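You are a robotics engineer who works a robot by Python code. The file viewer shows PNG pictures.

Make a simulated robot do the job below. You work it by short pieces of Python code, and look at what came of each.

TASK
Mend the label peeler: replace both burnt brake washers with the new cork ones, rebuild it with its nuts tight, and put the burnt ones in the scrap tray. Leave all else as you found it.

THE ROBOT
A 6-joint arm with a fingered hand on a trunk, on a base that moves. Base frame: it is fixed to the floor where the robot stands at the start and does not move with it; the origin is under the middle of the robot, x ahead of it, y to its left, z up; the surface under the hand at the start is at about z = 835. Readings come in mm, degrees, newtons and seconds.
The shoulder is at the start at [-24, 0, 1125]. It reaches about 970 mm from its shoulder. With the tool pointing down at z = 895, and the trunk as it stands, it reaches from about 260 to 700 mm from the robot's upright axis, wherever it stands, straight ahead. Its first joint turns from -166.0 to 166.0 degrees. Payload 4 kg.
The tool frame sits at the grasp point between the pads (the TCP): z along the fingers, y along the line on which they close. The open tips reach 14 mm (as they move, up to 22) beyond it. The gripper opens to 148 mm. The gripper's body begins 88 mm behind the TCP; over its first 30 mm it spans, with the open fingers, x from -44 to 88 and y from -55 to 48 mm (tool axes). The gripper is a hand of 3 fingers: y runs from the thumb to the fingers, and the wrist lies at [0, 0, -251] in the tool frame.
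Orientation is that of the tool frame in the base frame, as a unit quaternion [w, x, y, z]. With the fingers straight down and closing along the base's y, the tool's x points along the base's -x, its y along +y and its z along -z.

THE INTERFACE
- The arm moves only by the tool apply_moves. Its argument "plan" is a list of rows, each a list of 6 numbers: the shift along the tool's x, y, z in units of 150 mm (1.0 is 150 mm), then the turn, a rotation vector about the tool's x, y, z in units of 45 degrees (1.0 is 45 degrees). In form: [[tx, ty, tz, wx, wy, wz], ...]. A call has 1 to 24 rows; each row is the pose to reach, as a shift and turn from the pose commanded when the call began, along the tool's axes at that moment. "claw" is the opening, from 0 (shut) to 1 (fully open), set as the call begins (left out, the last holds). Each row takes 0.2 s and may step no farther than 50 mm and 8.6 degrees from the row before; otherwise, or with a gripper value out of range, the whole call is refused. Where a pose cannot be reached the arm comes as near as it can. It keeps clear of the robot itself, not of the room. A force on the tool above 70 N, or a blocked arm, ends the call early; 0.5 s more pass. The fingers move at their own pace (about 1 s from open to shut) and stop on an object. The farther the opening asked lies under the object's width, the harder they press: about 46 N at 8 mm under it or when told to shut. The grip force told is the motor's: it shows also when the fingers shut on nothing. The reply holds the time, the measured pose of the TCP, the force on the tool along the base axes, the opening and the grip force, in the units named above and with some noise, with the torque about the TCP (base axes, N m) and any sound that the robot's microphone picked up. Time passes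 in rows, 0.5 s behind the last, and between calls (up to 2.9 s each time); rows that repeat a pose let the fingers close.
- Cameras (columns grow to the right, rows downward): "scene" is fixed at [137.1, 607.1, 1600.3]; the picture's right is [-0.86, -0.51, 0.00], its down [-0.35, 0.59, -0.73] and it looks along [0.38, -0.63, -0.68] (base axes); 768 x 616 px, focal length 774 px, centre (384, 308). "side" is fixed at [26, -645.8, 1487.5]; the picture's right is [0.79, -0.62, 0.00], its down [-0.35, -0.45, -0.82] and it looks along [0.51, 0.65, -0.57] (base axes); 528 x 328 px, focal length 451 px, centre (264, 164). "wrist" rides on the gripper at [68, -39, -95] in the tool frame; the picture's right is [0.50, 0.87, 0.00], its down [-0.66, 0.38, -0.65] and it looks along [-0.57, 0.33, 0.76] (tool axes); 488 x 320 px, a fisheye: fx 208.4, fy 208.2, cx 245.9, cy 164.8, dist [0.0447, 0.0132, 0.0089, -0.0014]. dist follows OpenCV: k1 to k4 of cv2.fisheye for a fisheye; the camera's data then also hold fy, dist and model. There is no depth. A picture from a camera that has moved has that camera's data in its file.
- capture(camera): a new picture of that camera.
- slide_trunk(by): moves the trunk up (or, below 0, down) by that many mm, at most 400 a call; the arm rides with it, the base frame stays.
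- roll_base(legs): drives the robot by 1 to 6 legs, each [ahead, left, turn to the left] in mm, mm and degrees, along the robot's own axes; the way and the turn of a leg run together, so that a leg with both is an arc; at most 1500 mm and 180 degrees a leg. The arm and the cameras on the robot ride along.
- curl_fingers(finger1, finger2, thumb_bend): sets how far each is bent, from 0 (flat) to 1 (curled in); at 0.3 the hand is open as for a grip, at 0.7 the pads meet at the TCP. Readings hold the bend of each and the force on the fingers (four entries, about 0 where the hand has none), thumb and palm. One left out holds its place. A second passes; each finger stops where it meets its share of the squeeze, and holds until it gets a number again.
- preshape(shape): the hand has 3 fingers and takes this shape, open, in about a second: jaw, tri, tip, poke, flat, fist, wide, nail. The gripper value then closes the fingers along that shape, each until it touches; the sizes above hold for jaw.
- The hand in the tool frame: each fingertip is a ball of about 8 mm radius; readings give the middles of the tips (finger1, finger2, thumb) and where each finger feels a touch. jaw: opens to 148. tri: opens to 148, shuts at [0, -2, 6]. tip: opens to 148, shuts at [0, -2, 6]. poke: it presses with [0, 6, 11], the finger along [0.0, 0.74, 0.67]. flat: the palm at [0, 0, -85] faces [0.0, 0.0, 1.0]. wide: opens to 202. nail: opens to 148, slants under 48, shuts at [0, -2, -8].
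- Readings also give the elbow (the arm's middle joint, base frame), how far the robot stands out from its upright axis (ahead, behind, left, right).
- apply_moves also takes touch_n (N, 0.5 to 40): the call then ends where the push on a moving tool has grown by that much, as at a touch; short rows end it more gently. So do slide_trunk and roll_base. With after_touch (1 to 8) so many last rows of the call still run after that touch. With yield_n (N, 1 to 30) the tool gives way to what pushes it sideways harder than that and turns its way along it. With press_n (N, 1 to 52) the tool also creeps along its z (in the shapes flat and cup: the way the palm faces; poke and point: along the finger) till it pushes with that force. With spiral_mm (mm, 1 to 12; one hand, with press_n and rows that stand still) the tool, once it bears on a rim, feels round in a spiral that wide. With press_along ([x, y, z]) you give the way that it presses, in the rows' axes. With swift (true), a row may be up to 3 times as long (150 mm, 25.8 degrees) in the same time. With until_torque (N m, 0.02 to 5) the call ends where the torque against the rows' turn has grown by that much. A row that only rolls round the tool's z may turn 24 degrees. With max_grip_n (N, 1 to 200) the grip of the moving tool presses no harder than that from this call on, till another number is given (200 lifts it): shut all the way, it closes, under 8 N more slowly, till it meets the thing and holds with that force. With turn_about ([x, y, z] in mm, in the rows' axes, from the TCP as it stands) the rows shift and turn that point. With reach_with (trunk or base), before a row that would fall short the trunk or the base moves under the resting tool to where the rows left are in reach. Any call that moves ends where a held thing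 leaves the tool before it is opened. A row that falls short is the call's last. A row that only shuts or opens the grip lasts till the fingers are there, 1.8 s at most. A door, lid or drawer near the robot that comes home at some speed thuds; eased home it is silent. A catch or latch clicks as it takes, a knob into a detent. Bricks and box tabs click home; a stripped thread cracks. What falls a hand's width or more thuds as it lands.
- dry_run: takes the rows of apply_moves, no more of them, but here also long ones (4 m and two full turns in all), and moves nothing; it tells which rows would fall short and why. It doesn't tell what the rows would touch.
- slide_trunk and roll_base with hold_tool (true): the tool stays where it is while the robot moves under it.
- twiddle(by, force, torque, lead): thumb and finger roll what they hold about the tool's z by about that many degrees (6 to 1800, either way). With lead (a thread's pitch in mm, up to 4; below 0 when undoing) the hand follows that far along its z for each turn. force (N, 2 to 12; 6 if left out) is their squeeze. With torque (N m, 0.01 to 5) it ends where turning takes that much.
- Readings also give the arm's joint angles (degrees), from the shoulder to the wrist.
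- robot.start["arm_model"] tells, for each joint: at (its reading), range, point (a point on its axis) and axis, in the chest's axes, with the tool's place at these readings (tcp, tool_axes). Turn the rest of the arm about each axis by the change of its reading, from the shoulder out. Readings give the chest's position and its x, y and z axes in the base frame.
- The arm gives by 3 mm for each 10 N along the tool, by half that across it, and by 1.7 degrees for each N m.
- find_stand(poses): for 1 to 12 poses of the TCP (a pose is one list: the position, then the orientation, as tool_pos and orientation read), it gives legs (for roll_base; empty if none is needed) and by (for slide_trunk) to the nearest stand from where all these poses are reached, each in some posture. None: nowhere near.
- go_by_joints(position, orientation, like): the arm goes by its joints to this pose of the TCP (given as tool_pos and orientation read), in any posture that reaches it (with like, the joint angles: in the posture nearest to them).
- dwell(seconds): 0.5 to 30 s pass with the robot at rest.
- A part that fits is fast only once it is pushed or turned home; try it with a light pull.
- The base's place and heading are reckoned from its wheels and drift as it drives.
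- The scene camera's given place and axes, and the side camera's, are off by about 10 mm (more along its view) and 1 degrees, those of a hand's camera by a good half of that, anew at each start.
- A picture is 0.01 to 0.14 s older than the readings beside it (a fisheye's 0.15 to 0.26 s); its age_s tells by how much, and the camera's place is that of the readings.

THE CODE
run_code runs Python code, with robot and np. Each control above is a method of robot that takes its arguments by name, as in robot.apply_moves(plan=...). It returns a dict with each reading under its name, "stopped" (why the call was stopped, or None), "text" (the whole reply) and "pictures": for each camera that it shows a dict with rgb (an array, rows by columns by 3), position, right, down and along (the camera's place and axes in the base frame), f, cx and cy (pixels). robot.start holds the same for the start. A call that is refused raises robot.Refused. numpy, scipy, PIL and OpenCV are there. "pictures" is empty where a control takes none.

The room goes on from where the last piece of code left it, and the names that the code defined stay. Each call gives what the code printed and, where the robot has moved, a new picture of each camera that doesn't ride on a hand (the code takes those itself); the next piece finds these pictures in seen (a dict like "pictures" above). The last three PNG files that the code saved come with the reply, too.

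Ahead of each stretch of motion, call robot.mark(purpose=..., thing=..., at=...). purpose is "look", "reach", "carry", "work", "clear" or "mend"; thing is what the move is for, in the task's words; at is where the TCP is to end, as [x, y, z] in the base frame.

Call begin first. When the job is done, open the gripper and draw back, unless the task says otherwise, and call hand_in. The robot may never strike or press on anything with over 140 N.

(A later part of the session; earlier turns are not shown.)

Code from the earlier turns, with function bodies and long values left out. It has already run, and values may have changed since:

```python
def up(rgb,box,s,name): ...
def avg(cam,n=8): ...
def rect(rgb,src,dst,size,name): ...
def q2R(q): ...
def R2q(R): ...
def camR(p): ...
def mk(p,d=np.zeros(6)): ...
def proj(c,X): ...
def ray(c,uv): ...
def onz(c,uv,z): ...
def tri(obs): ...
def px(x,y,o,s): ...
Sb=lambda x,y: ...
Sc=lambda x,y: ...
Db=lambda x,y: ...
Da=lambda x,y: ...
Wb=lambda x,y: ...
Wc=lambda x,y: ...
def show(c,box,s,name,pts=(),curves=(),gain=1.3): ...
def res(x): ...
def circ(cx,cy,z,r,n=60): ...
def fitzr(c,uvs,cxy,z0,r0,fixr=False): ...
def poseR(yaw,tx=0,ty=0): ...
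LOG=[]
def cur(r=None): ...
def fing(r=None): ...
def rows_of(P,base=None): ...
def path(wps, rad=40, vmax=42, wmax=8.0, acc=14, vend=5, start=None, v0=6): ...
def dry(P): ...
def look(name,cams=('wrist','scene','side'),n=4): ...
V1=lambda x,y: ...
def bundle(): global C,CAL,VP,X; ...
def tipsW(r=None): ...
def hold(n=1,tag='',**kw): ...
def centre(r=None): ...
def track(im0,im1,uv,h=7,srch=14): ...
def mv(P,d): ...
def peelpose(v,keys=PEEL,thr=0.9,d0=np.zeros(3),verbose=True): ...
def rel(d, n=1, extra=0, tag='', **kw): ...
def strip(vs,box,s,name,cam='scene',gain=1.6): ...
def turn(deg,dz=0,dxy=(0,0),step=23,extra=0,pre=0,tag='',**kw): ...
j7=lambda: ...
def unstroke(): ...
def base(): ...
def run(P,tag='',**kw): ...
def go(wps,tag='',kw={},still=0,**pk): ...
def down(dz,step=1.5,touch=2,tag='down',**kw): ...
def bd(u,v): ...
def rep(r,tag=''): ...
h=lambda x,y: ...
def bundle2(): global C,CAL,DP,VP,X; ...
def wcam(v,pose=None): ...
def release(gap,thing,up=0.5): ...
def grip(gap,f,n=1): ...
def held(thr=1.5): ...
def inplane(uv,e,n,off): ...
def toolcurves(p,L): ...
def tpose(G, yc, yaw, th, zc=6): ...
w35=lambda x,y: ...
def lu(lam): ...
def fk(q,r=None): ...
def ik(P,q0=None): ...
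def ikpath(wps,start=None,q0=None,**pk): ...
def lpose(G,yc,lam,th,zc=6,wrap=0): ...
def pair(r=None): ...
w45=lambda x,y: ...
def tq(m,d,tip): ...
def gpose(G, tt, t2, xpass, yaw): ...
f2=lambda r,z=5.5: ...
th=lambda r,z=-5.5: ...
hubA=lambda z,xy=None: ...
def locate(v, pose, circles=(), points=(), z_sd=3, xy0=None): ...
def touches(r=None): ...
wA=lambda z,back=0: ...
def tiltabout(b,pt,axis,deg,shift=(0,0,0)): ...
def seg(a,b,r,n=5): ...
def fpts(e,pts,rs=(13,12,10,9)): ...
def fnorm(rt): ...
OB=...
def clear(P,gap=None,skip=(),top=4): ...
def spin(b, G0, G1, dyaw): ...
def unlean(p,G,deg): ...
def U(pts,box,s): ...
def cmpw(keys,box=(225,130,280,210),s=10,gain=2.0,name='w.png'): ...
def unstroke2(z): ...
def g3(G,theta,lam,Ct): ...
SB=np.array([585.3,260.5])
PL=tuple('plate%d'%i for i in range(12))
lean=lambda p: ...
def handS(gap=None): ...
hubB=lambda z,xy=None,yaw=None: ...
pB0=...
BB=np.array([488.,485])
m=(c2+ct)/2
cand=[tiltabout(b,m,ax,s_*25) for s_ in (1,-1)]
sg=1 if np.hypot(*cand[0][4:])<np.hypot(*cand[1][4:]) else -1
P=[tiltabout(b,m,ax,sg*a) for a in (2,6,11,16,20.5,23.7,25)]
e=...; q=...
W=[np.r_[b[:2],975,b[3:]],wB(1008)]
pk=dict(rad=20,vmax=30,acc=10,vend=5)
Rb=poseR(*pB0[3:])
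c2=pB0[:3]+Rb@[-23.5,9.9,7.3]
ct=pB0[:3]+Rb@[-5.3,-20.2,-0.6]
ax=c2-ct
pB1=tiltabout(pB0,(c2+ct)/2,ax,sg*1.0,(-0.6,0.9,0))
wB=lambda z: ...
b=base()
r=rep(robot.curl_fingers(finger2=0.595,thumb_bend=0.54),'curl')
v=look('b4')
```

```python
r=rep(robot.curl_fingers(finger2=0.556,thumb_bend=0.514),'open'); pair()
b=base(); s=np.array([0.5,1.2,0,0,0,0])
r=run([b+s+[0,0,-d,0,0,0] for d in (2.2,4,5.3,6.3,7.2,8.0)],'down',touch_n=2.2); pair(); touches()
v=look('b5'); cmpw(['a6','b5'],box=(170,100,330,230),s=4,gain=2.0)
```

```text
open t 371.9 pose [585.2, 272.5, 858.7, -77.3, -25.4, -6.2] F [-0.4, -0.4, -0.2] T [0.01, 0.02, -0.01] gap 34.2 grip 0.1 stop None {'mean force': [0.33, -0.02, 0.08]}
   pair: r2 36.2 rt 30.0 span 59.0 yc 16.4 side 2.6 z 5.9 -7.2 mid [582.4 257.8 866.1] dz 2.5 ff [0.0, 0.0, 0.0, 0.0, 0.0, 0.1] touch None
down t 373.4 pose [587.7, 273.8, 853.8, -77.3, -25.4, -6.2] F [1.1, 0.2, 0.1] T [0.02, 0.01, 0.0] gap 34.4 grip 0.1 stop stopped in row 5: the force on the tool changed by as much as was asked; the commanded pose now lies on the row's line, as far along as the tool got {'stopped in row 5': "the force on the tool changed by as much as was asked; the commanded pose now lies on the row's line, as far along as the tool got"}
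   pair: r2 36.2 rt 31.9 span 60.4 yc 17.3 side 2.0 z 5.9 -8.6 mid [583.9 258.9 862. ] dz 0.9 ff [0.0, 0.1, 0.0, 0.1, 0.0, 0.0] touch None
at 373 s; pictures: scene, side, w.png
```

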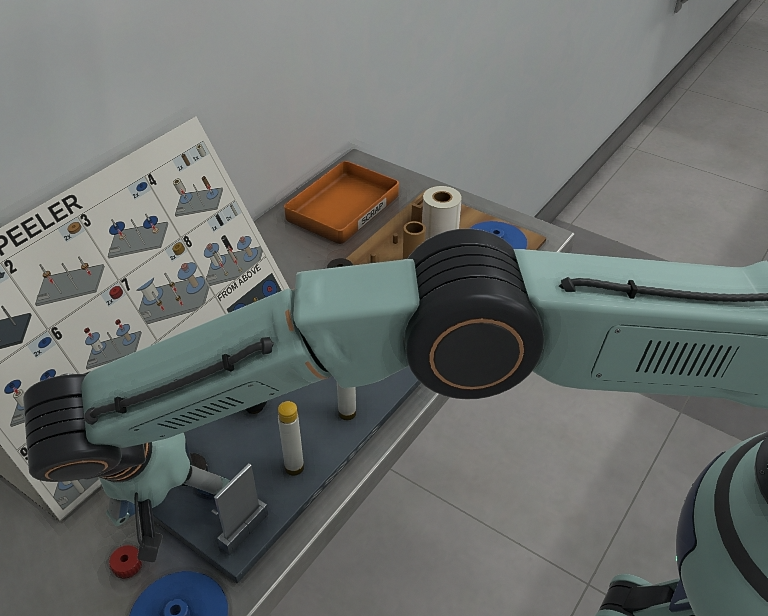

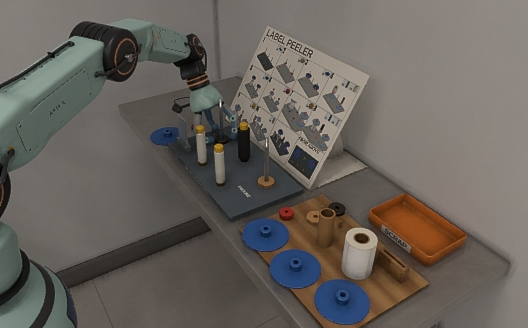

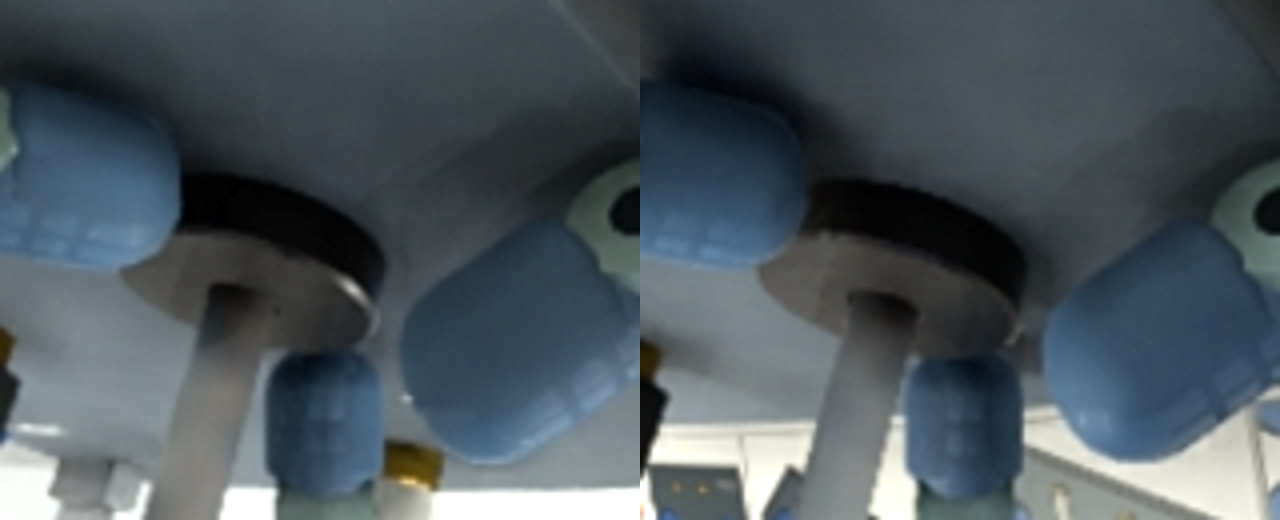

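```python
b=base(); r=run([b+[0,0,-0.9,0,0,0]],'seat')
r=rep(robot.curl_fingers(finger2=0.597,thumb_bend=0.54),'curl'); pair(); touches()
b=base(); zW=b[2]; robot.mark(purpose='carry',thing='burnt brake washer',at=[*[float(x) for x in BB],842.0])
r=run([b+[0,0,z,0,0,0] for z in (1.5,4,10,20,32,45,58,70,80,86)],'lift'); pair(); touches()
v=look('b6'); cmpw(['b2','b6'],box=(170,100,330,230),s=4,gain=1.8)
```

```text
seat t 373.9 pose [588.6, 273.3, 852.4, -77.3, -25.4, -6.2] F [-0.1, 0.5, 0.6] T [0.0, 0.03, 0.02] gap 32.8 grip 0.1 stop None 
curl t 375.2 pose [586.7, 276.0, 853.4, -77.7, -25.6, -6.1] F [-3.9, 1.4, 3.0] T [-0.09, -0.15, -0.11] gap 29.3 grip 5.3 stop None {'mean force': [-2.56, 0.77, 1.78]}
   pair: r2 32.4 rt 23.5 span 51.3 yc 13.6 side 3.9 z 5.7 -9.2 mid [585.8 264.  861. ] dz -0.6 ff [0.1, 4.6, 0.1, 0.0, 6.6, 0.0] touch [None, [-25.5, 17.7, 12.8], [-5.0, -19.0, -1.2]]
    f2 touch world [610.1 252.  853.4] rel tip [ 1.3 -0.8 -7.4]
    th touch world [569.  268.  856.5] rel tip [ 6.2 -7.1 -4.8]
lift t 377.7 pose [588.1, 274.0, 938.4, -77.5, -25.4, -6.0] F [0.2, 0.4, 0.3] T [0.0, 0.0, -0.01] gap 31.0 grip 0.2 stop None 
   pair: r2 23.4 rt 24.9 span 43.7 yc 11.8 side -0.3 z 3.7 -7.6 mid [583.9 264.7 944.5] dz -1.4 ff [0.0, 0.0, 0.0, 0.0, 0.1, 0.0] touch None
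at 378 s; pictures: scene, side, w.png
```

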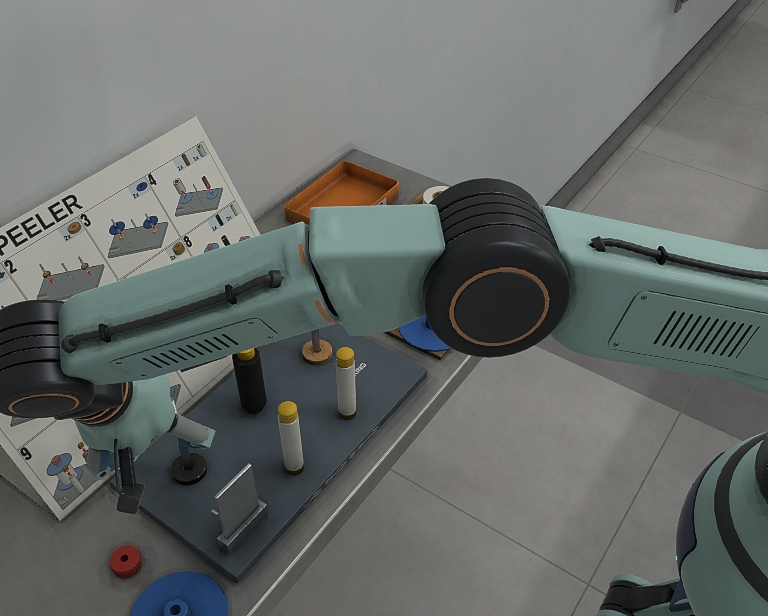

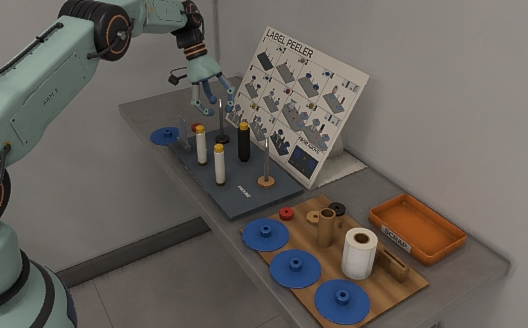

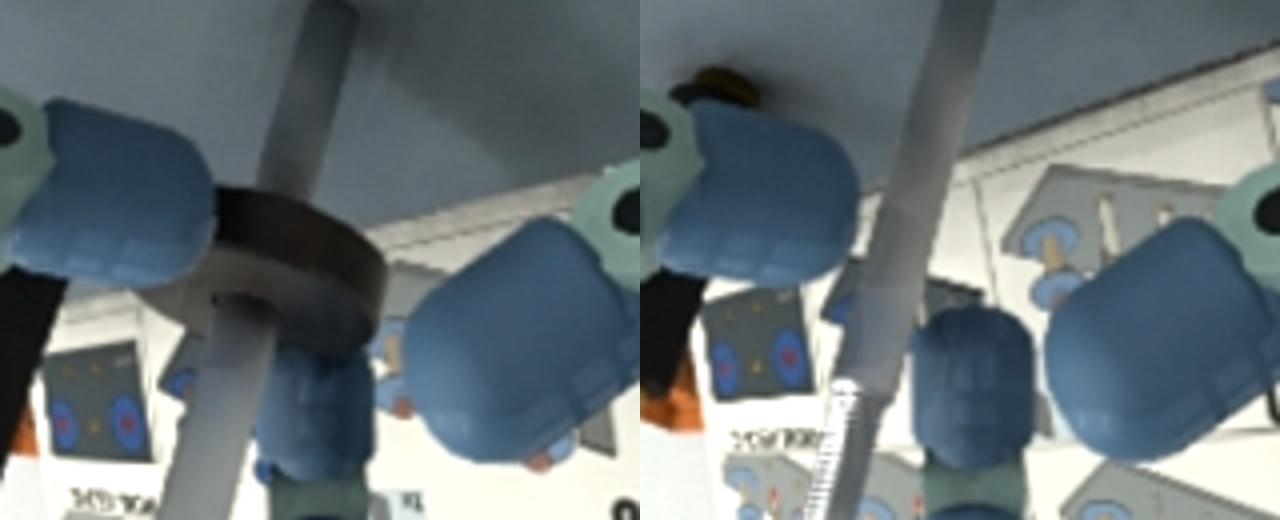

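```python
print(LOG[-1]['text'][-300:])
b=base(); robot.mark(purpose='mend',thing='burnt brake washer',at=[float(b[0]),float(b[1]),853.0])
r=rep(robot.curl_fingers(finger2=0.556,thumb_bend=0.514),'open'); pair()
T=b[:2]+[-0.8,0.0]
r=go([np.r_[T,858,b[3:]]],'down',vmax=26,acc=9,vend=4); pair()
r=run([np.r_[T,z,b[3:]] for z in (856,854.5,853.3,852.3,851.4,850.6)],'down',touch_n=2.2); pair(); touches()
b=base(); r=run([b+[0,0,-0.9,0,0,0]],'seat')
r=rep(robot.curl_fingers(finger2=0.597,thumb_bend=0.54),'curl'); pair(); touches()
v=look('b7'); cmpw(['b1','b7'],box=(170,100,330,230),s=4,gain=2.0)
```

```text
ts allow a turn about the tool's z of: [140.0, -200.0]
trunk travel left (down, up): [-275.0, 42.0]
robot x, y, heading: [3.9, -1.7, -0.2]
stands out: [635.0, 278.0, 447.0, 260.0]
chest position: [-54.2, 1.0, 1129.1]
chest axes: [[0.9912, 0.0, -0.1322], [0.0, 1.0, 0.0001], [0.1322, -0.0001, 0.9912]]
open t 378.7 pose [588.0, 274.3, 938.6, -77.4, -25.4, -6.0] F [0.5, 0.2, -0.4] T [0.0, 0.01, -0.01] gap 34.7 grip 0.0 stop None {'mean force': [-0.14, 0.0, 0.19]}
   pair: r2 34.7 rt 30.7 span 58.3 yc 16.0 side 1.8 z 5.7 -6.2 mid [584.5 260.1 945.3] dz 2.8 ff [0.1, 0.1, 0.0, 0.0, 0.0, 0.0] touch None
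down n=6 t 380.3 pose [588.6, 274.6, 858.0, -77.5, -25.4, -6.0] F [0.3, -0.3, -0.6] T [0.01, -0.01, 0.01] gap 33.7 grip 0.2 stop None 
   pair: r2 35.1 rt 29.5 span 58.3 yc 15.7 side 2.6 z 6.3 -8.3 mid [585.9 260.8 865.4] dz 0.4 ff [0.1, 0.1, 0.0, 0.1, 0.1, 0.0] touch None
down t 381.8 pose [587.4, 274.3, 853.1, -77.4, -25.4, -6.0] F [-0.4, -0.2, -0.7] T [0.01, 0.0, 0.03] gap 33.9 grip 0.1 stop stopped in row 5: the force on the tool changed by as much as was asked; the commanded pose now lies on the row's line, as far along as the tool got {'stopped in row 5': "the force on the tool changed by as much as was asked; the commanded pose now lies on the row's line, as far along as the tool got"}
   pair: r2 35.1 rt 30.7 span 59.3 yc 15.9 side 2.0 z 6.3 -8.0 mid [584.1 260.3 860.3] dz 0.7 ff [0.0, 0.0, 0.0, 0.1, 0.1, 0.1] touch None
seat t 382.2 pose [588.1, 273.4, 851.5, -77.4, -25.5, -5.9] F [-0.7, -0.1, 0.9] T [0.01, 0.07, -0.02] gap 33.2 grip 0.5 stop None 
curl t 383.4 pose [587.6, 273.8, 854.4, -77.7, -25.4, -6.1] F [-5.1, 1.2, 2.4] T [-0.02, -0.06, -0.06] gap 29.8 grip 5.6 stop None {'mean force': [-3.07, 0.44, 1.5]}
   pair: r2 33.3 rt 24.8 span 53.1 yc 14.5 side 4.0 z 6.9 -9.5 mid [586.5 260.8 861.9] dz -2.0 ff [0.1, 4.5, 0.1, 0.0, 6.8, 0.1] touch [None, [-24.7, 15.7, 11.2], [-4.6, -19.8, -1.5]]
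    f2 touch world [608.8 250.7 855.4] rel tip [-1.7  1.2 -5.5]
    th touch world [569.  266.1 857.6] rel tip [ 6.5 -5.9 -5.3]
at 383 s; pictures: scene, side, w.png
```

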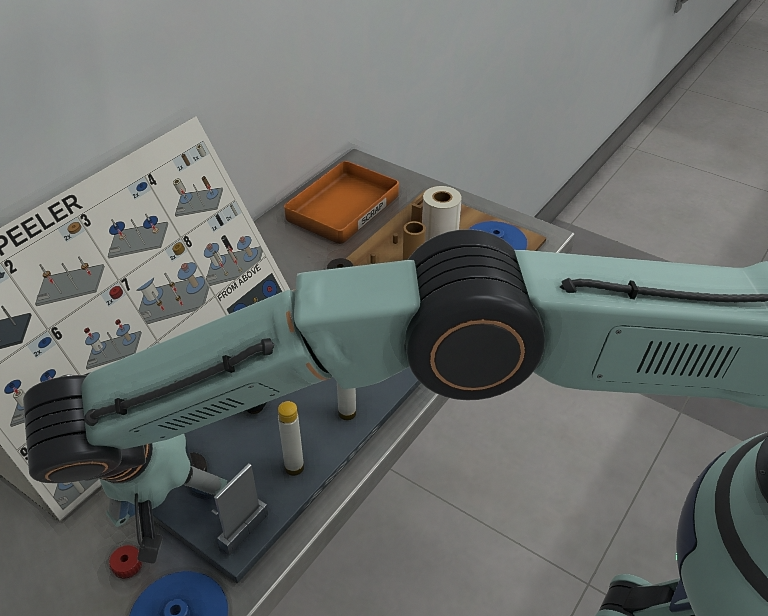

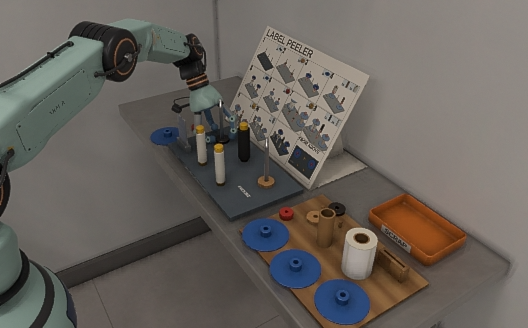

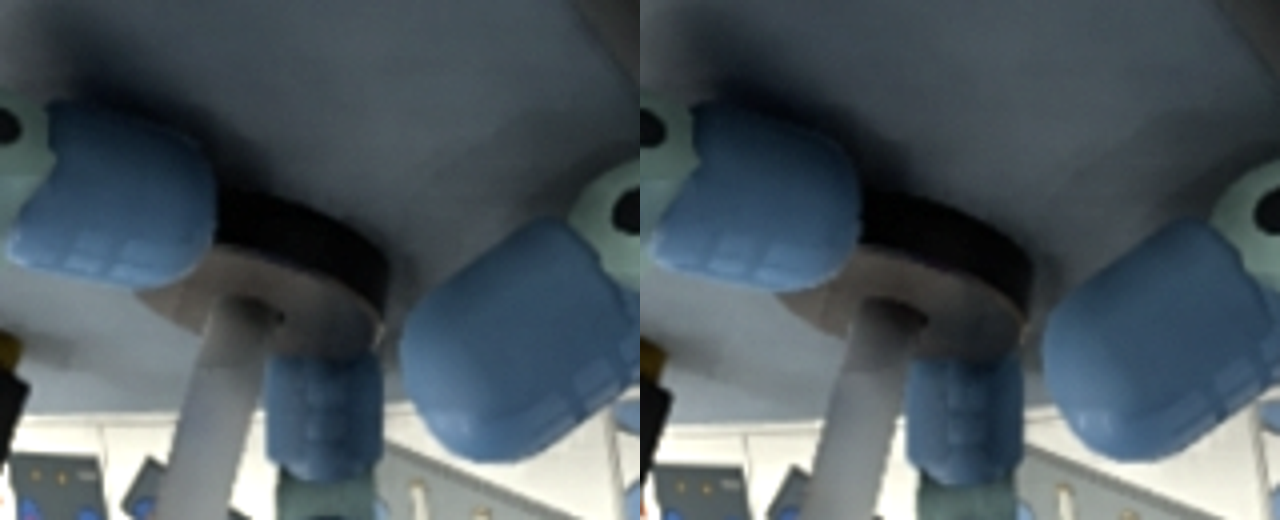

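```python
b=base(); s=np.array([-0.8,0.2,0,0,0,0])
r=run([b+s*min(1,(i+1)/2)+[0,0,z,0,0,0] for i,z in enumerate((1.5,4,8,12,14.5))],'lift'); pair(); touches()
if r['finger forces'][4]>2.5:
    r=rep(robot.curl_fingers(finger2=0.545),'open f2'); pair(); touches()
v=look('b8'); cmpw(['b2','b8'],box=(170,100,330,230),s=4,gain=2.0)
```

```text
lift t 384.7 pose [586.4, 272.8, 865.5, -77.6, -25.4, -6.0] F [0.5, 1.0, 0.2] T [0.01, -0.02, 0.0] gap 29.6 grip 5.3 stop None 
   pair: r2 32.6 rt 24.8 span 51.8 yc 14.8 side 3.4 z 6.3 -9.5 mid [584.6 259.8 873.3] dz -1.6 ff [0.0, 4.9, 0.0, 0.0, 5.3, 0.0] touch [None, [-24.1, 12.0, 6.0], [-5.2, -19.9, -1.2]]
    f2 touch world [603.3 251.7 870.8] rel tip [-4.6  3.2 -1.7]
    th touch world [567.8 264.4 868.7] rel tip [ 6.5 -6.6 -5.4]
open f2 t 386.0 pose [586.3, 272.8, 865.5, -77.6, -25.4, -6.0] F [-1.2, 0.1, -0.5] T [0.0, -0.04, -0.02] gap 29.0 grip 0.7 stop None {'mean force': [-1.14, 0.27, 0.02]}
   pair: r2 35.8 rt 25.5 span 55.6 yc 15.3 side 4.6 z 5.4 -10.4 mid [585.5 259.4 874.6] dz -0.5 ff [0.0, 0.0, 0.0, 0.0, 1.0, 0.0] touch [None, None, [-5.4, -18.5, -1.8]]
    th touch world [569.1 264.8 869.4] rel tip [ 8.7 -6.6 -5.4]
at 386 s; pictures: scene, side, w.png
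```

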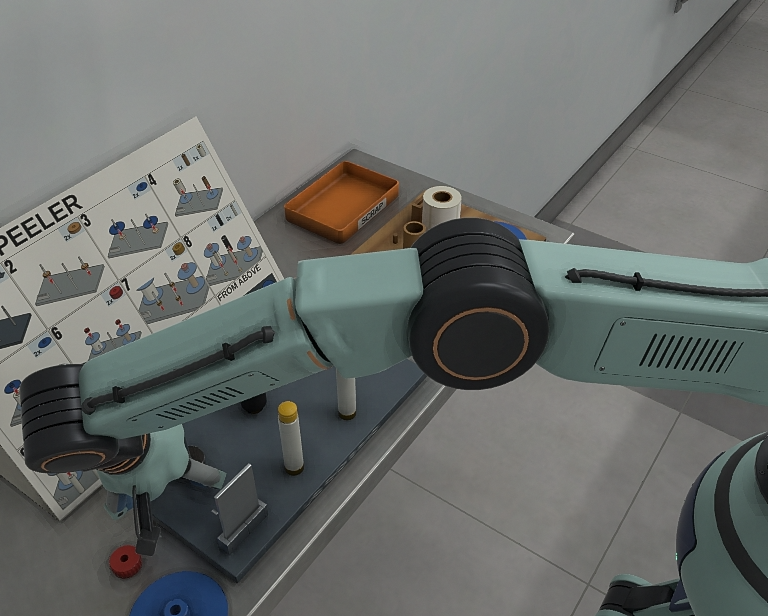

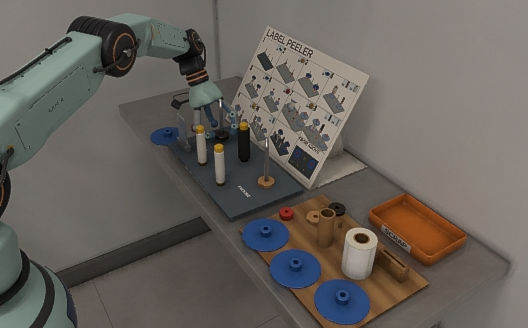

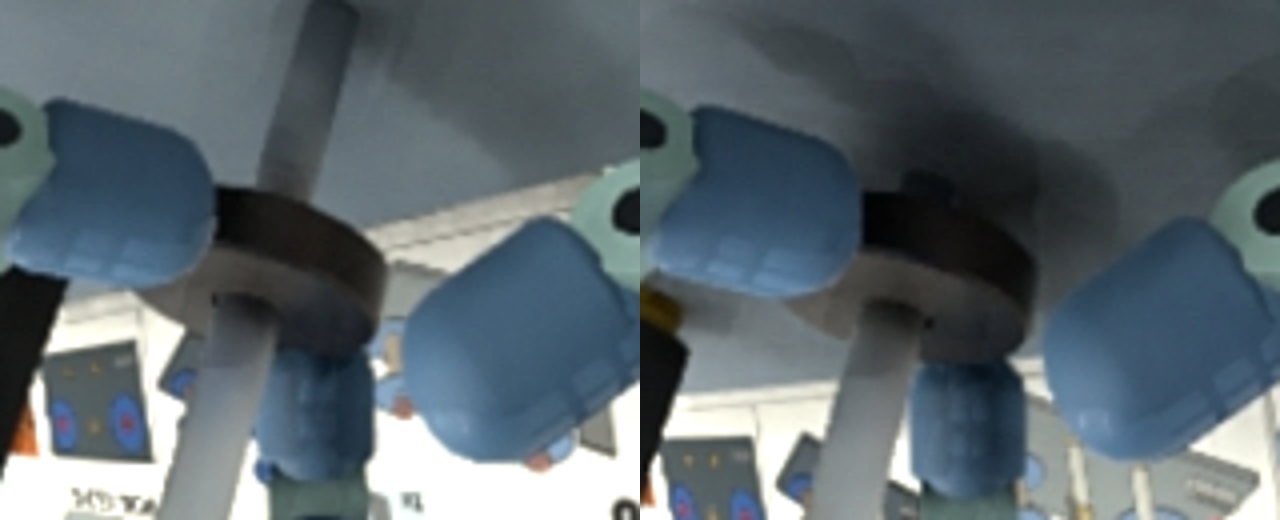

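```python
b=base(); Rb=poseR(*b[3:]); ct=b[:3]+Rb@[-5.3,-19.3,-1.4]; c2=b[:3]+Rb@[-24,11,6.5]; a=c2-ct; a[2]=0; a/=np.linalg.norm(a); axr=np.cross([0,0,1],a)
P=[tiltabout(b,ct,axr,d,np.r_[a[:2]*0.7*min(1,d/2),0]) for d in (1.2,3.4,5.6,7.0)]
print('f2 contact height',c2[2].round(1),'->',(P[-1][:3]+poseR(*P[-1][3:])@[-24,11,6.5])[2].round(1),lean(P[-1]),ik(P[-1])[0].round(),ik(P[-1])[1],ik(P[-1]+[0,0,140,0,0,0])[0].round(),ik(P[-1]+[0,0,140,0,0,0])[1], clear(P[-1],skip=('burntB',)+PL,top=2))
```

```text
f2 contact height 871.5 -> 867.0 (89.6, 22.8) [-31.  73.   0.  27. -23.  86.  22.] 2.2737367544323206e-13 [-32.  69.   0.  12. -24. 104.  15.] 0.7180972116712041 [('spB', (5.6, 61)), ('peel2', (23.5, 34))]
at 386 s; pictures: none, as the robot has not moved
```

```python
r=run(P,'roll'); pair(); touches()
v=look('b9')
if r['finger forces'][4]>0.4:
    r=rep(robot.curl_fingers(finger2=0.597),'close f2'); pair(); touches(); fing()
v=look('b10'); cmpw(['b9','b10'],box=(170,100,330,230),s=4,gain=2.0)
```

```text
roll t 387.3 pose [584.7, 274.1, 866.5, -76.1, -22.7, -0.1] F [-3.1, 1.5, -0.5] T [-0.04, -0.03, 0.0] gap 28.0 grip 1.9 stop None 
   pair: r2 35.8 rt 22.8 span 53.5 yc 14.6 side 5.8 z 5.4 -10.5 mid [586.2 260.6 874.9] dz -7.0 ff [0.0, 0.0, 0.0, 0.1, 3.3, 0.0] touch [None, None, [-4.8, -17.9, -2.8]]
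    th touch world [568.5 266.9 872.5] rel tip [ 5.9 -5.9 -5.9]
close f2 t 388.8 pose [586.4, 273.0, 866.3, -76.2, -22.7, 0.1] F [-2.5, -0.5, 0.6] T [-0.03, 0.03, -0.05] gap 28.7 grip 4.3 stop None {'mean force': [-1.48, -0.35, 0.23]}
   pair: r2 32.9 rt 24.3 span 52.8 yc 14.0 side 3.8 z 7.8 -9.1 mid [586.1 259.9 872.5] dz -8.8 ff [0.0, 4.1, 0.0, 0.0, 5.7, 0.0] touch [None, [-24.8, 11.0, 6.4], [-4.8, -18.4, -2.3]]
    f2 touch world [603.  250.7 868.7] rel tip [-6.5  2.3  0.6]
    th touch world [569.7 265.6 871.9] rel tip [ 6.9 -5.8 -4.9]
   bend [0.78, 0.57, 0.54] ff [0.0, 4.1, 0.0, 0.0, 5.7, 0.0] tips [[16.4, 8.9, -31.9], [-28.2, 16.9, 7.8], [0.2, -24.3, -9.1]] j [-31.3, 71.1, 0.0, 30.7, -23.3, 84.6, 22.5]
at 389 s; pictures: scene, side, w.png
```

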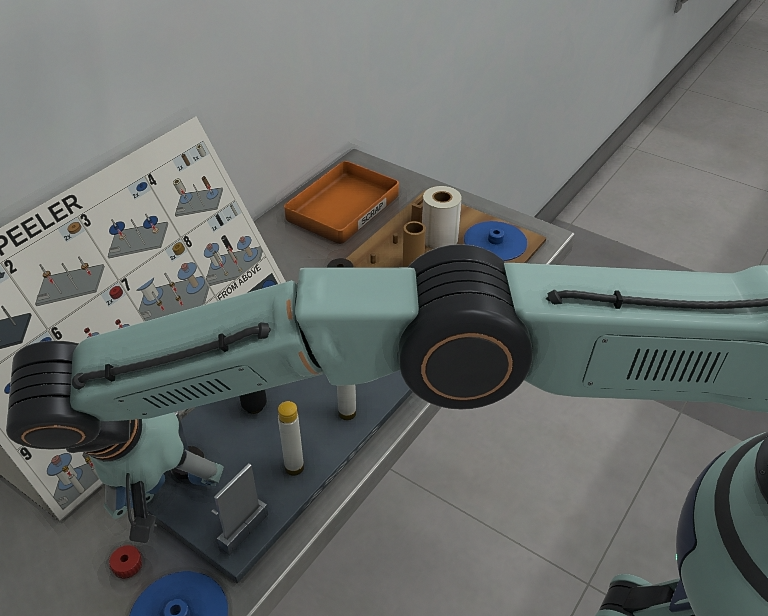

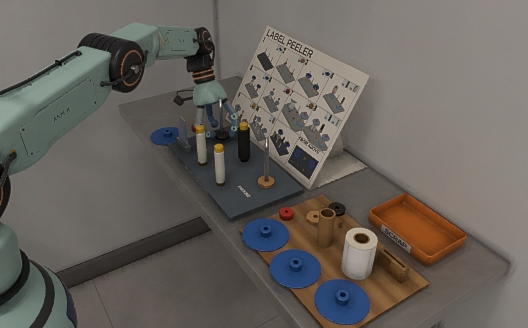

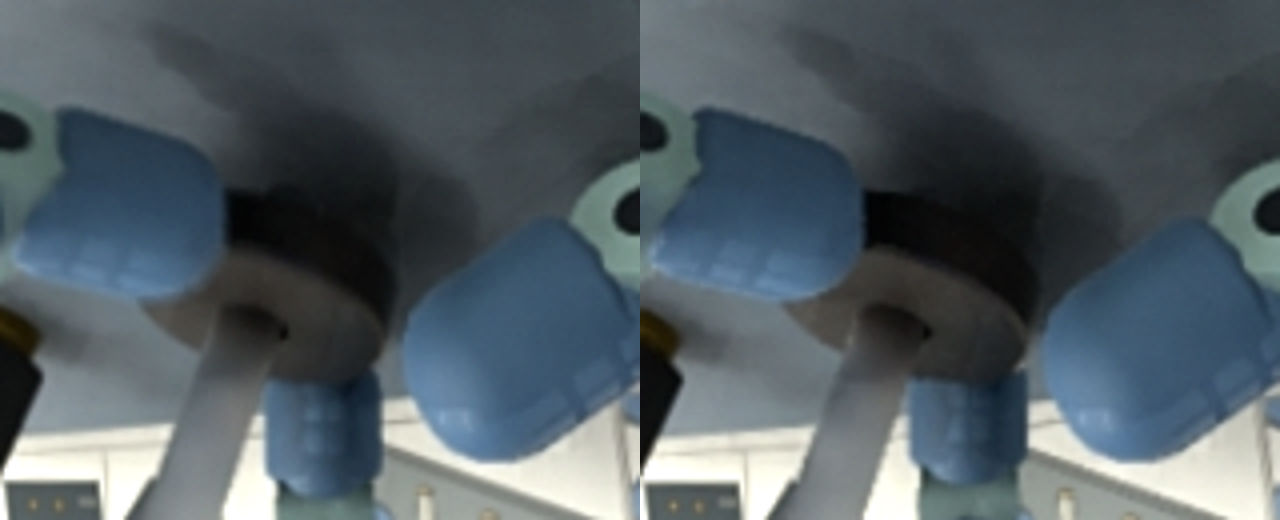

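```python
b=base(); robot.mark(purpose='carry',thing='burnt brake washer',at=[*[float(x) for x in BB],842.0])
G0=np.array([*SB,864.9]); Ct=b[:3]+poseR(*b[3:])@[-14.3,-3.6,2.2]; print(Ct.round(1))
zs=(2,7,16,29,44,59,73,84,92,97,100)
P=[spin(b,Ct,Ct+[-0.7*min(1,z/7),0.1,z],10*z/100) for z in zs]; print(ik(P[-1])[0].round(),ik(P[-1])[1],lean(P[-1]))
r=run(P,'lift'); pair(); touches()
v=look('b11'); cmpw(['b10','b11'],box=(170,100,330,230),s=4,gain=1.7)
```

```text
[586.7 260.  868.7]
[-33.  59.   0.  40. -25.  85.  13.] 9.094947017729282e-13 (99.6, 22.8)
lift t 391.4 pose [583.1, 273.4, 965.1, -65.9, -22.3, -4.1] F [0.1, -0.8, -0.3] T [0.01, 0.0, 0.0] gap 28.4 grip 4.6 stop None 
   pair: r2 32.9 rt 24.3 span 52.8 yc 14.0 side 3.8 z 7.8 -9.1 mid [585.2 260.5 971.3] dz -8.7 ff [0.0, 5.0, 0.1, 0.1, 5.0, 0.0] touch [None, [-24.2, 12.3, 5.7], [-5.2, -18.0, -1.6]]
    f2 touch world [604.3 255.8 967.8] rel tip [-5.9  2.4  0.9]
    th touch world [568.6 262.6 970.2] rel tip [ 8.4 -4.9 -5.5]
at 391 s; pictures: scene, side, w.png
```

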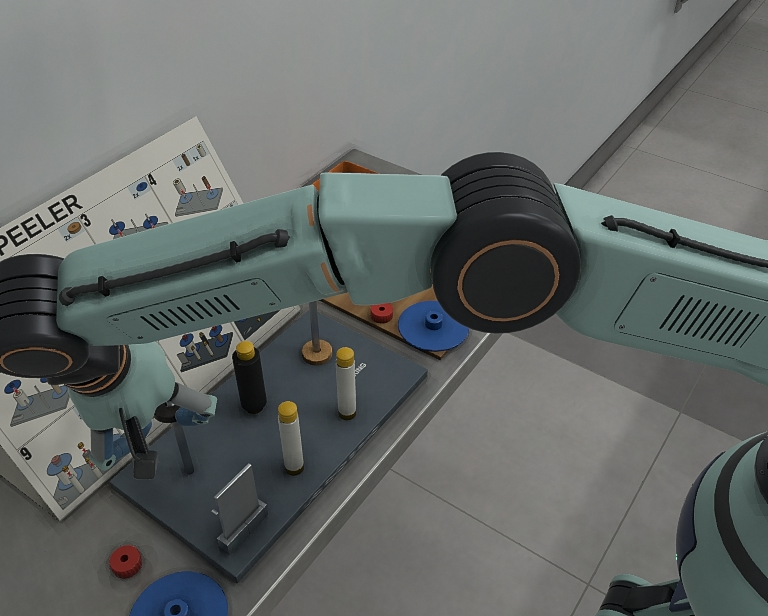

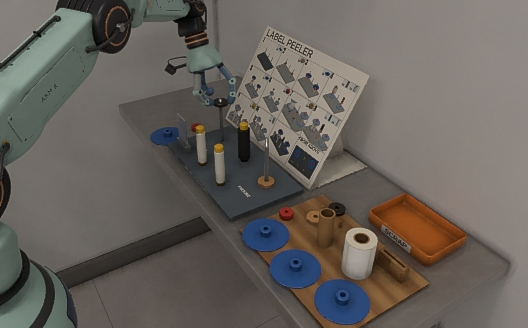

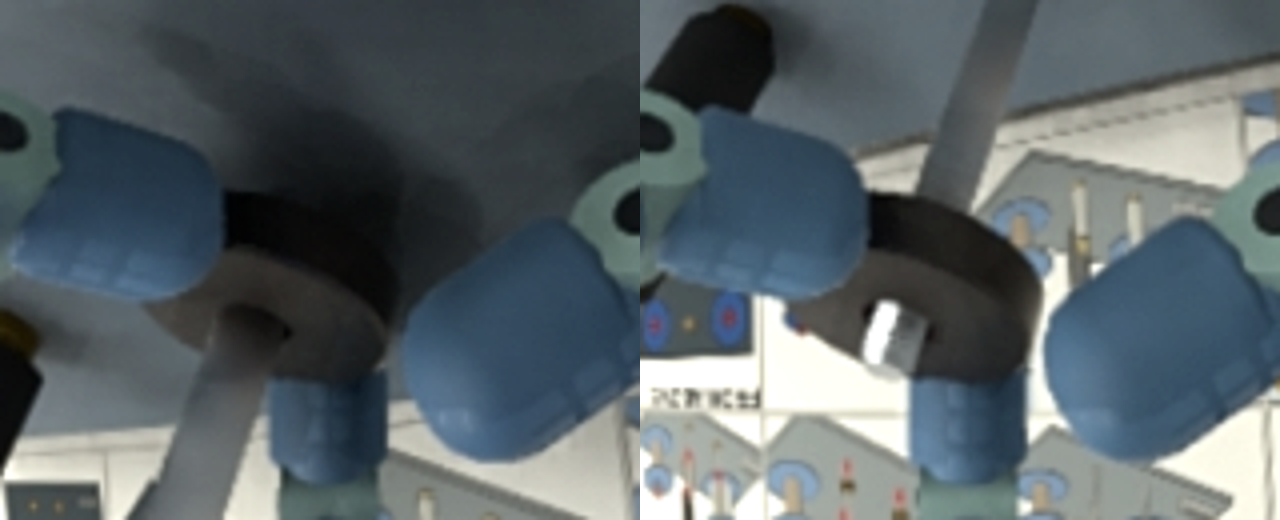

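```python
r=rep(robot.dwell(seconds=1.5),'test'); pair(); touches()
v=look('b12'); cmpw(['b11','b12'],box=(200,130,290,210),s=7,gain=1.7)
b=base(); Ct=b[:3]+poseR(*b[3:])@[-14.3,-3.6,2.2]
for dy in (35,45,55):
    p=spin(b,Ct,[492,480,841],dy); q,e=ik(p); q2,e2=ik(p+[0,0,80,0,0,0],q); print(dy,p.round(1),lean(p),q.round(),round(e,1),q2.round(),round(e2,1),clear(p,top=3))
```

```text
test t 392.9 pose [583.1, 273.4, 965.1, -65.9, -22.3, -4.1] F [-0.4, 0.2, 0.6] T [-0.01, 0.01, 0.01] gap 28.4 grip 5.0 stop None {'mean force': [-0.11, 0.15, -0.02]}
   pair: r2 32.9 rt 24.3 span 52.8 yc 14.0 side 3.8 z 7.8 -9.1 mid [585.2 260.5 971.3] dz -8.7 ff [0.0, 5.0, 0.1, 0.0, 5.0, 0.0] touch [None, [-24.0, 11.5, 6.7], [-5.5, -17.4, -2.1]]
    f2 touch world [603.6 255.2 966.9] rel tip [-6.7  1.8 -0.1]
    th touch world [569.2 262.8 970.7] rel tip [ 9.1 -4.7 -5. ]
35 [481.8 490.3 837.3 -31.1 -16.3 -16. ] (134.6, 22.8) [-52.  75.   0.  32. -30.  74.   2.] 0.0 [-52.  67.   0.  33. -29.  79.   0.] 0.0 [('FB2', (14.6, 39)), ('FB2h', (48.4, 39)), ('nutB', (100.4, 29))]
45 [480.2 488.3 837.3 -21.1 -13.2 -18.6] (144.6, 22.8) [-52.  68.   0.  45. -32.  64.  -3.] 0.0 [-52.  61.   0.  46. -31.  70.  -5.] 0.0 [('FB2', (8.5, 39)), ('FB2h', (40.4, 39)), ('plate0', (96.4, 34))]
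55 [478.9 486.2 837.3 -11.1  -9.8 -20.6] (154.6, 22.8) [-51.  64.   0.  55. -35.  56.  -9.] 0.0 [-52.  57.   0.  55. -32.  62. -12.] 0.0 [('FB2', (4.6, 39)), ('FB2h', (32.7, 38)), ('hold5', (88.1, 34))]
at 393 s; pictures: scene, side, w.png
```

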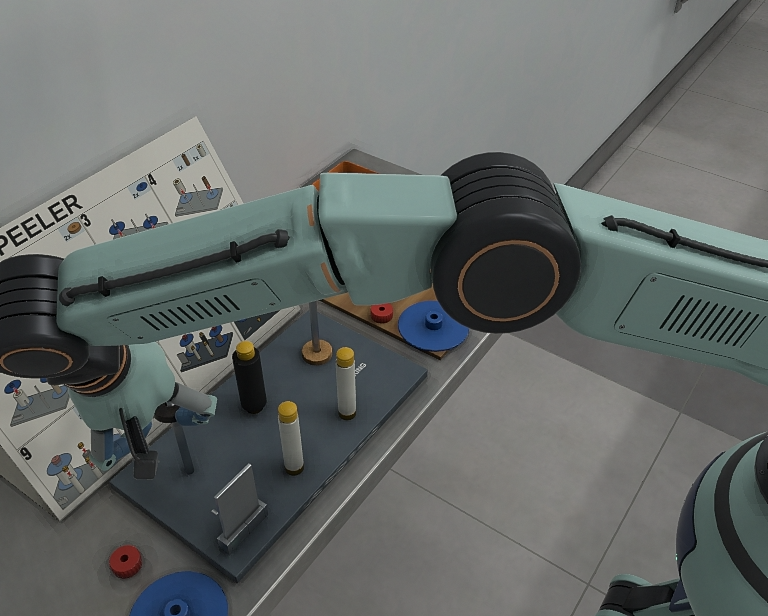

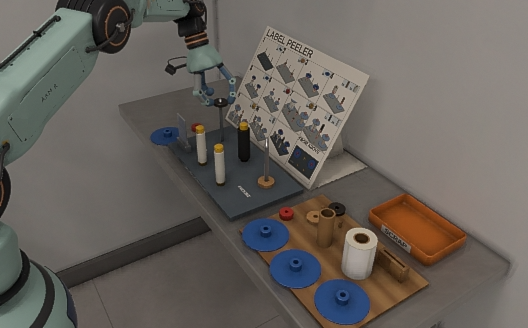

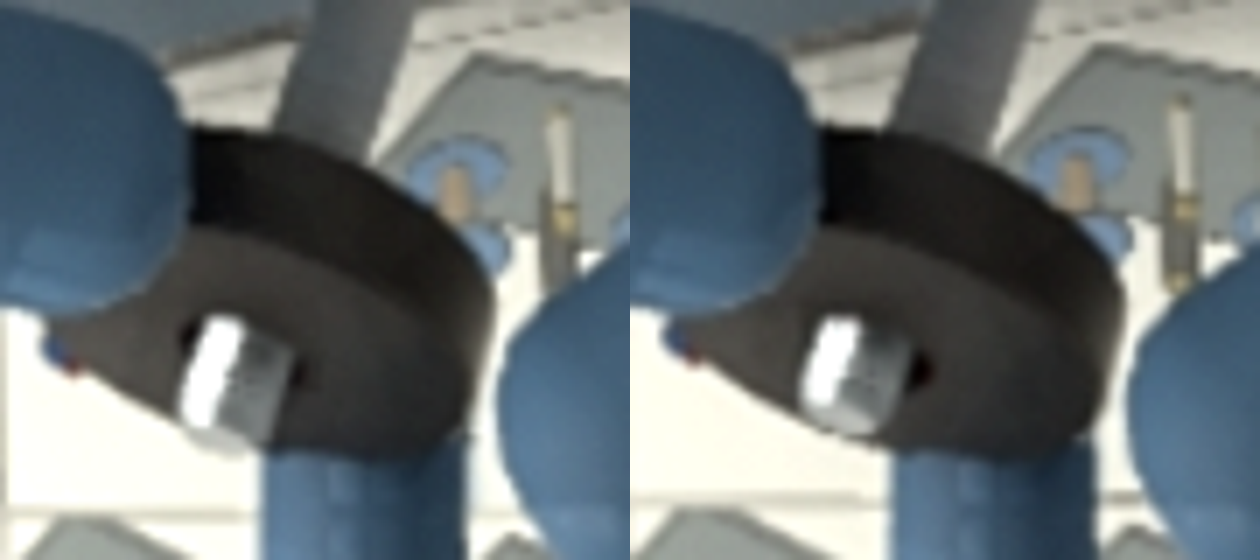

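```python
BB=np.array([496.,478]); pT=spin(b,Ct,[*BB,845],40); pM=spin(b,Ct,[535,385,950],22)
W=[b+[0,0,36,0,0,0],pM,spin(b,Ct,[*(BB+[3,-6]),885],38),pT+[0,0,6,0,0,0]]; pk=dict(rad=[12,40,25],vmax=26,acc=7,vend=5)
P=path(W,start=b,**pk); print(len(P),clear(P[2:],skip=('burntB',),top=4)); Q=ikpath(W,**pk); print(Q[:,-1].max(),Q.min(0).round(),Q.max(0).round())
Gs=np.array([p[:3]+poseR(*p[3:])@[-14.3,-3.6,2.2] for p in P]); print(Gs.round().tolist())
if Q[:,-1].max()<0.5:
    r=go(W,'carry',**pk); pair()
    if not r['stopped']:
        r=down(12,step=1.6,touch=2); pair(); touches()
    v=look('b13'); show(wcam(v),(60,20,440,320),3,'w.png',gain=1.4)
```

```text
16 [('FB2', (16.9, 39)), ('spB', (17.0, 29)), ('peel5', (30.6, 39)), ('peel4', (35.2, 39))]
8.6811269284226e-10 [-51.  57.   0.  38. -31.  70.  -1.   0.] [-33.  70.   0.  44. -25.  88.  13.   0.]
[[586.0, 260.0, 978.0], [586.0, 260.0, 993.0], [580.0, 275.0, 998.0], [571.0, 296.0, 989.0], [562.0, 318.0, 979.0], [554.0, 339.0, 970.0], [545.0, 361.0, 960.0], [536.0, 382.0, 949.0], [528.0, 402.0, 937.0], [520.0, 421.0, 923.0], [512.0, 441.0, 908.0], [505.0, 458.0, 895.0], [500.0, 469.0, 881.0], [498.0, 475.0, 868.0], [497.0, 477.0, 858.0], [496.0, 478.0, 851.0]]
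carry n=16 t 396.5 pose [482.4, 487.2, 848.5, -25.9, -14.7, -17.5] F [-1.0, -0.3, -0.3] T [0.01, -0.01, -0.01] gap 28.4 grip 4.7 stop None 
   pair: r2 32.9 rt 23.2 span 51.4 yc 14.1 side 4.5 z 7.8 -8.9 mid [493.  478.9 854.7] dz -8.8 ff [0.0, 4.9, 0.0, 0.0, 4.9, 0.0] touch [None, [-24.2, 11.8, 6.4], [-4.7, -18.1, -2.2]]
down t 398.3 pose [483.8, 488.2, 842.0, -25.8, -14.6, -17.6] F [0.4, 0.6, 1.0] T [-0.03, -0.03, 0.01] gap 31.4 grip 3.5 stop stopped in row 7: the force on the tool changed by as much as was asked; the commanded pose now lies on the row's line, as far along as the tool got {'stopped in row 7': "the force on the tool changed by as much as was asked; the commanded pose now lies on the row's line, as far along as the tool got"}
   pair: r2 30.4 rt 26.6 span 50.8 yc 14.6 side 1.6 z 5.5 -7.8 mid [492.1 478.1 848.7] dz -6.2 ff [0.1, 4.1, 0.0, 0.0, 3.2, 0.0] touch [None, [-22.8, 11.7, 6.3], [-4.7, -21.7, -0.7]]
    f2 touch world [510.1 488.2 843.7] rel tip [-4.3 -1.5 -1.8]
    th touch world [477.8 467.3 846.4] rel tip [ 8.   0.9 -5.3]
at 398 s; pictures: scene, side, w.png
```

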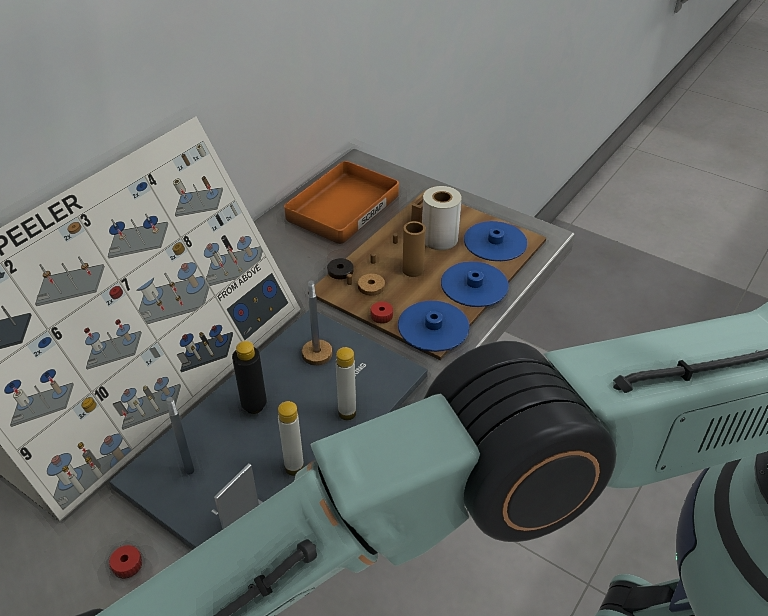

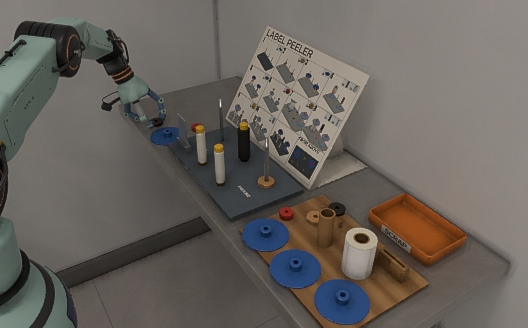

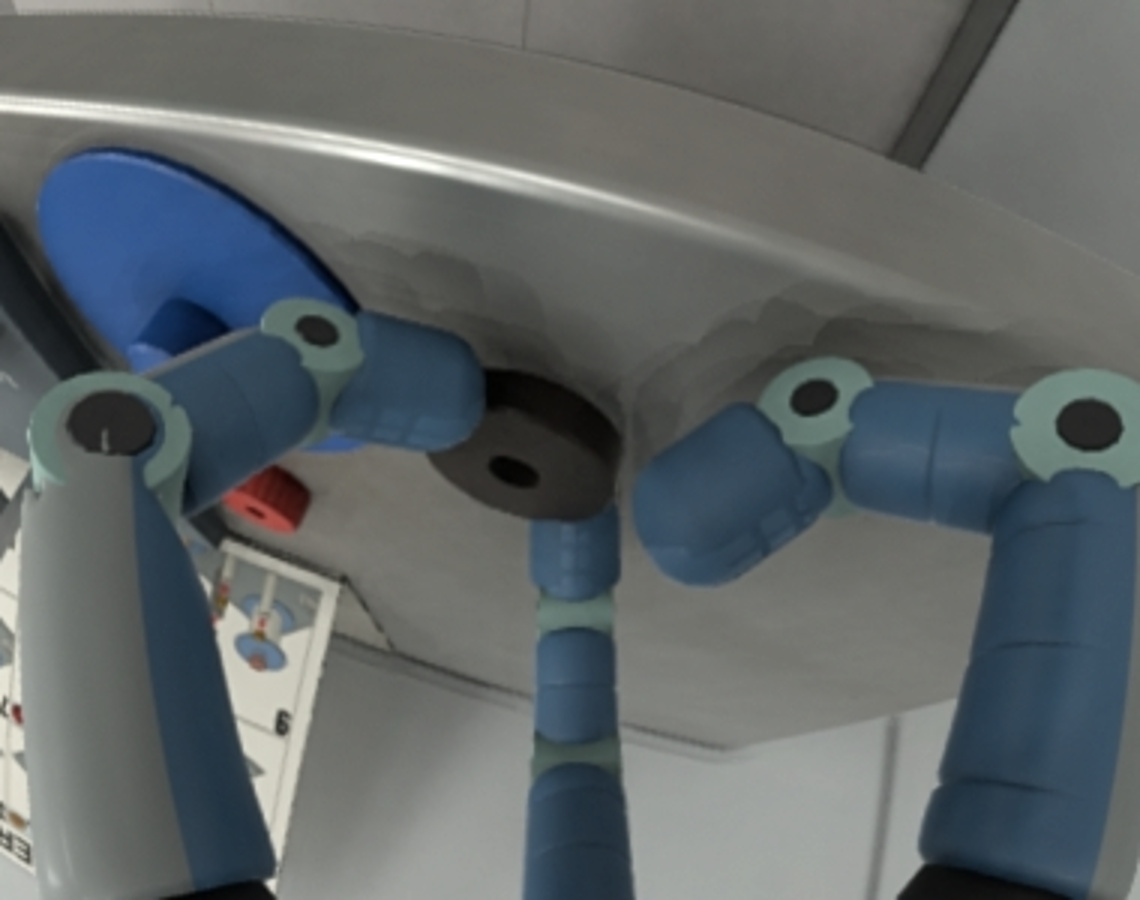

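```python
b=base(); robot.mark(purpose='clear',thing='burnt brake washer',at=[float(b[0]),float(b[1]),900.0])
r=rep(robot.curl_fingers(finger2=0.54,thumb_bend=0.505),'open'); pair()
v=look('b14'); c=wcam(v)
BB=tipsW()[1:].mean(0)[:2]; OB['burntB']=(*BB,20,846)
K1=np.array([573.3,-131.3]); OB['peg1']=(605,-122,4,858); OB['peg2']=(600,-182,4,858); OB['peg3']=(594,-242,4,858)
for y in range(-85,-60,3): print(y,clear(np.r_[K1,842.5,y,0,0],gap='31',skip=('cork1',),top=3))
show(c,(60,20,440,320),3,'w.png',curves=[circ(*BB,845,20)],gain=1.4)
```

```text
open t 399.2 pose [484.4, 487.4, 842.4, -25.9, -14.8, -17.5] F [-0.2, 0.2, -0.3] T [-0.01, 0.0, 0.02] gap 35.8 grip 0.1 stop None {'mean force': [-0.17, -0.16, 0.22]}
   pair: r2 38.2 rt 30.9 span 61.1 yc 17.3 side 3.4 z 6.0 -6.4 mid [495.8 475.9 849.4] dz -4.1 ff [0.0, 0.0, 0.0, 0.0, 0.1, 0.0] touch None
-85 [('peg2', (-5.0, 24)), ('peg1', (13.4, 14)), ('burntA', (15.6, 27))]
-82 [('peg2', (-2.7, 24)), ('burntA', (13.3, 24)), ('peg1', (15.0, 14))]
-79 [('peg2', (-0.2, 24)), ('burntA', (10.6, 24)), ('peg1', (16.4, 14))]
-76 [('peg2', (2.4, 24)), ('burntA', (8.0, 24)), ('peg1', (17.9, 14))]
-73 [('peg2', (5.0, 24)), ('burntA', (5.3, 24)), ('peg1', (18.8, 29))]
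-70 [('burntA', (2.7, 24)), ('peg2', (7.7, 24)), ('peg1', (17.3, 29))]
-67 [('burntA', (0.0, 24)), ('peg2', (10.4, 24)), ('peg1', (15.8, 29))]
-64 [('burntA', (-2.5, 24)), ('peg2', (13.1, 24)), ('core', (13.4, 33))]
-61 [('burntA', (-5.0, 24)), ('core', (10.3, 33)), ('peg1', (12.8, 29))]
at 399 s; pictures: scene, side, w.png
```

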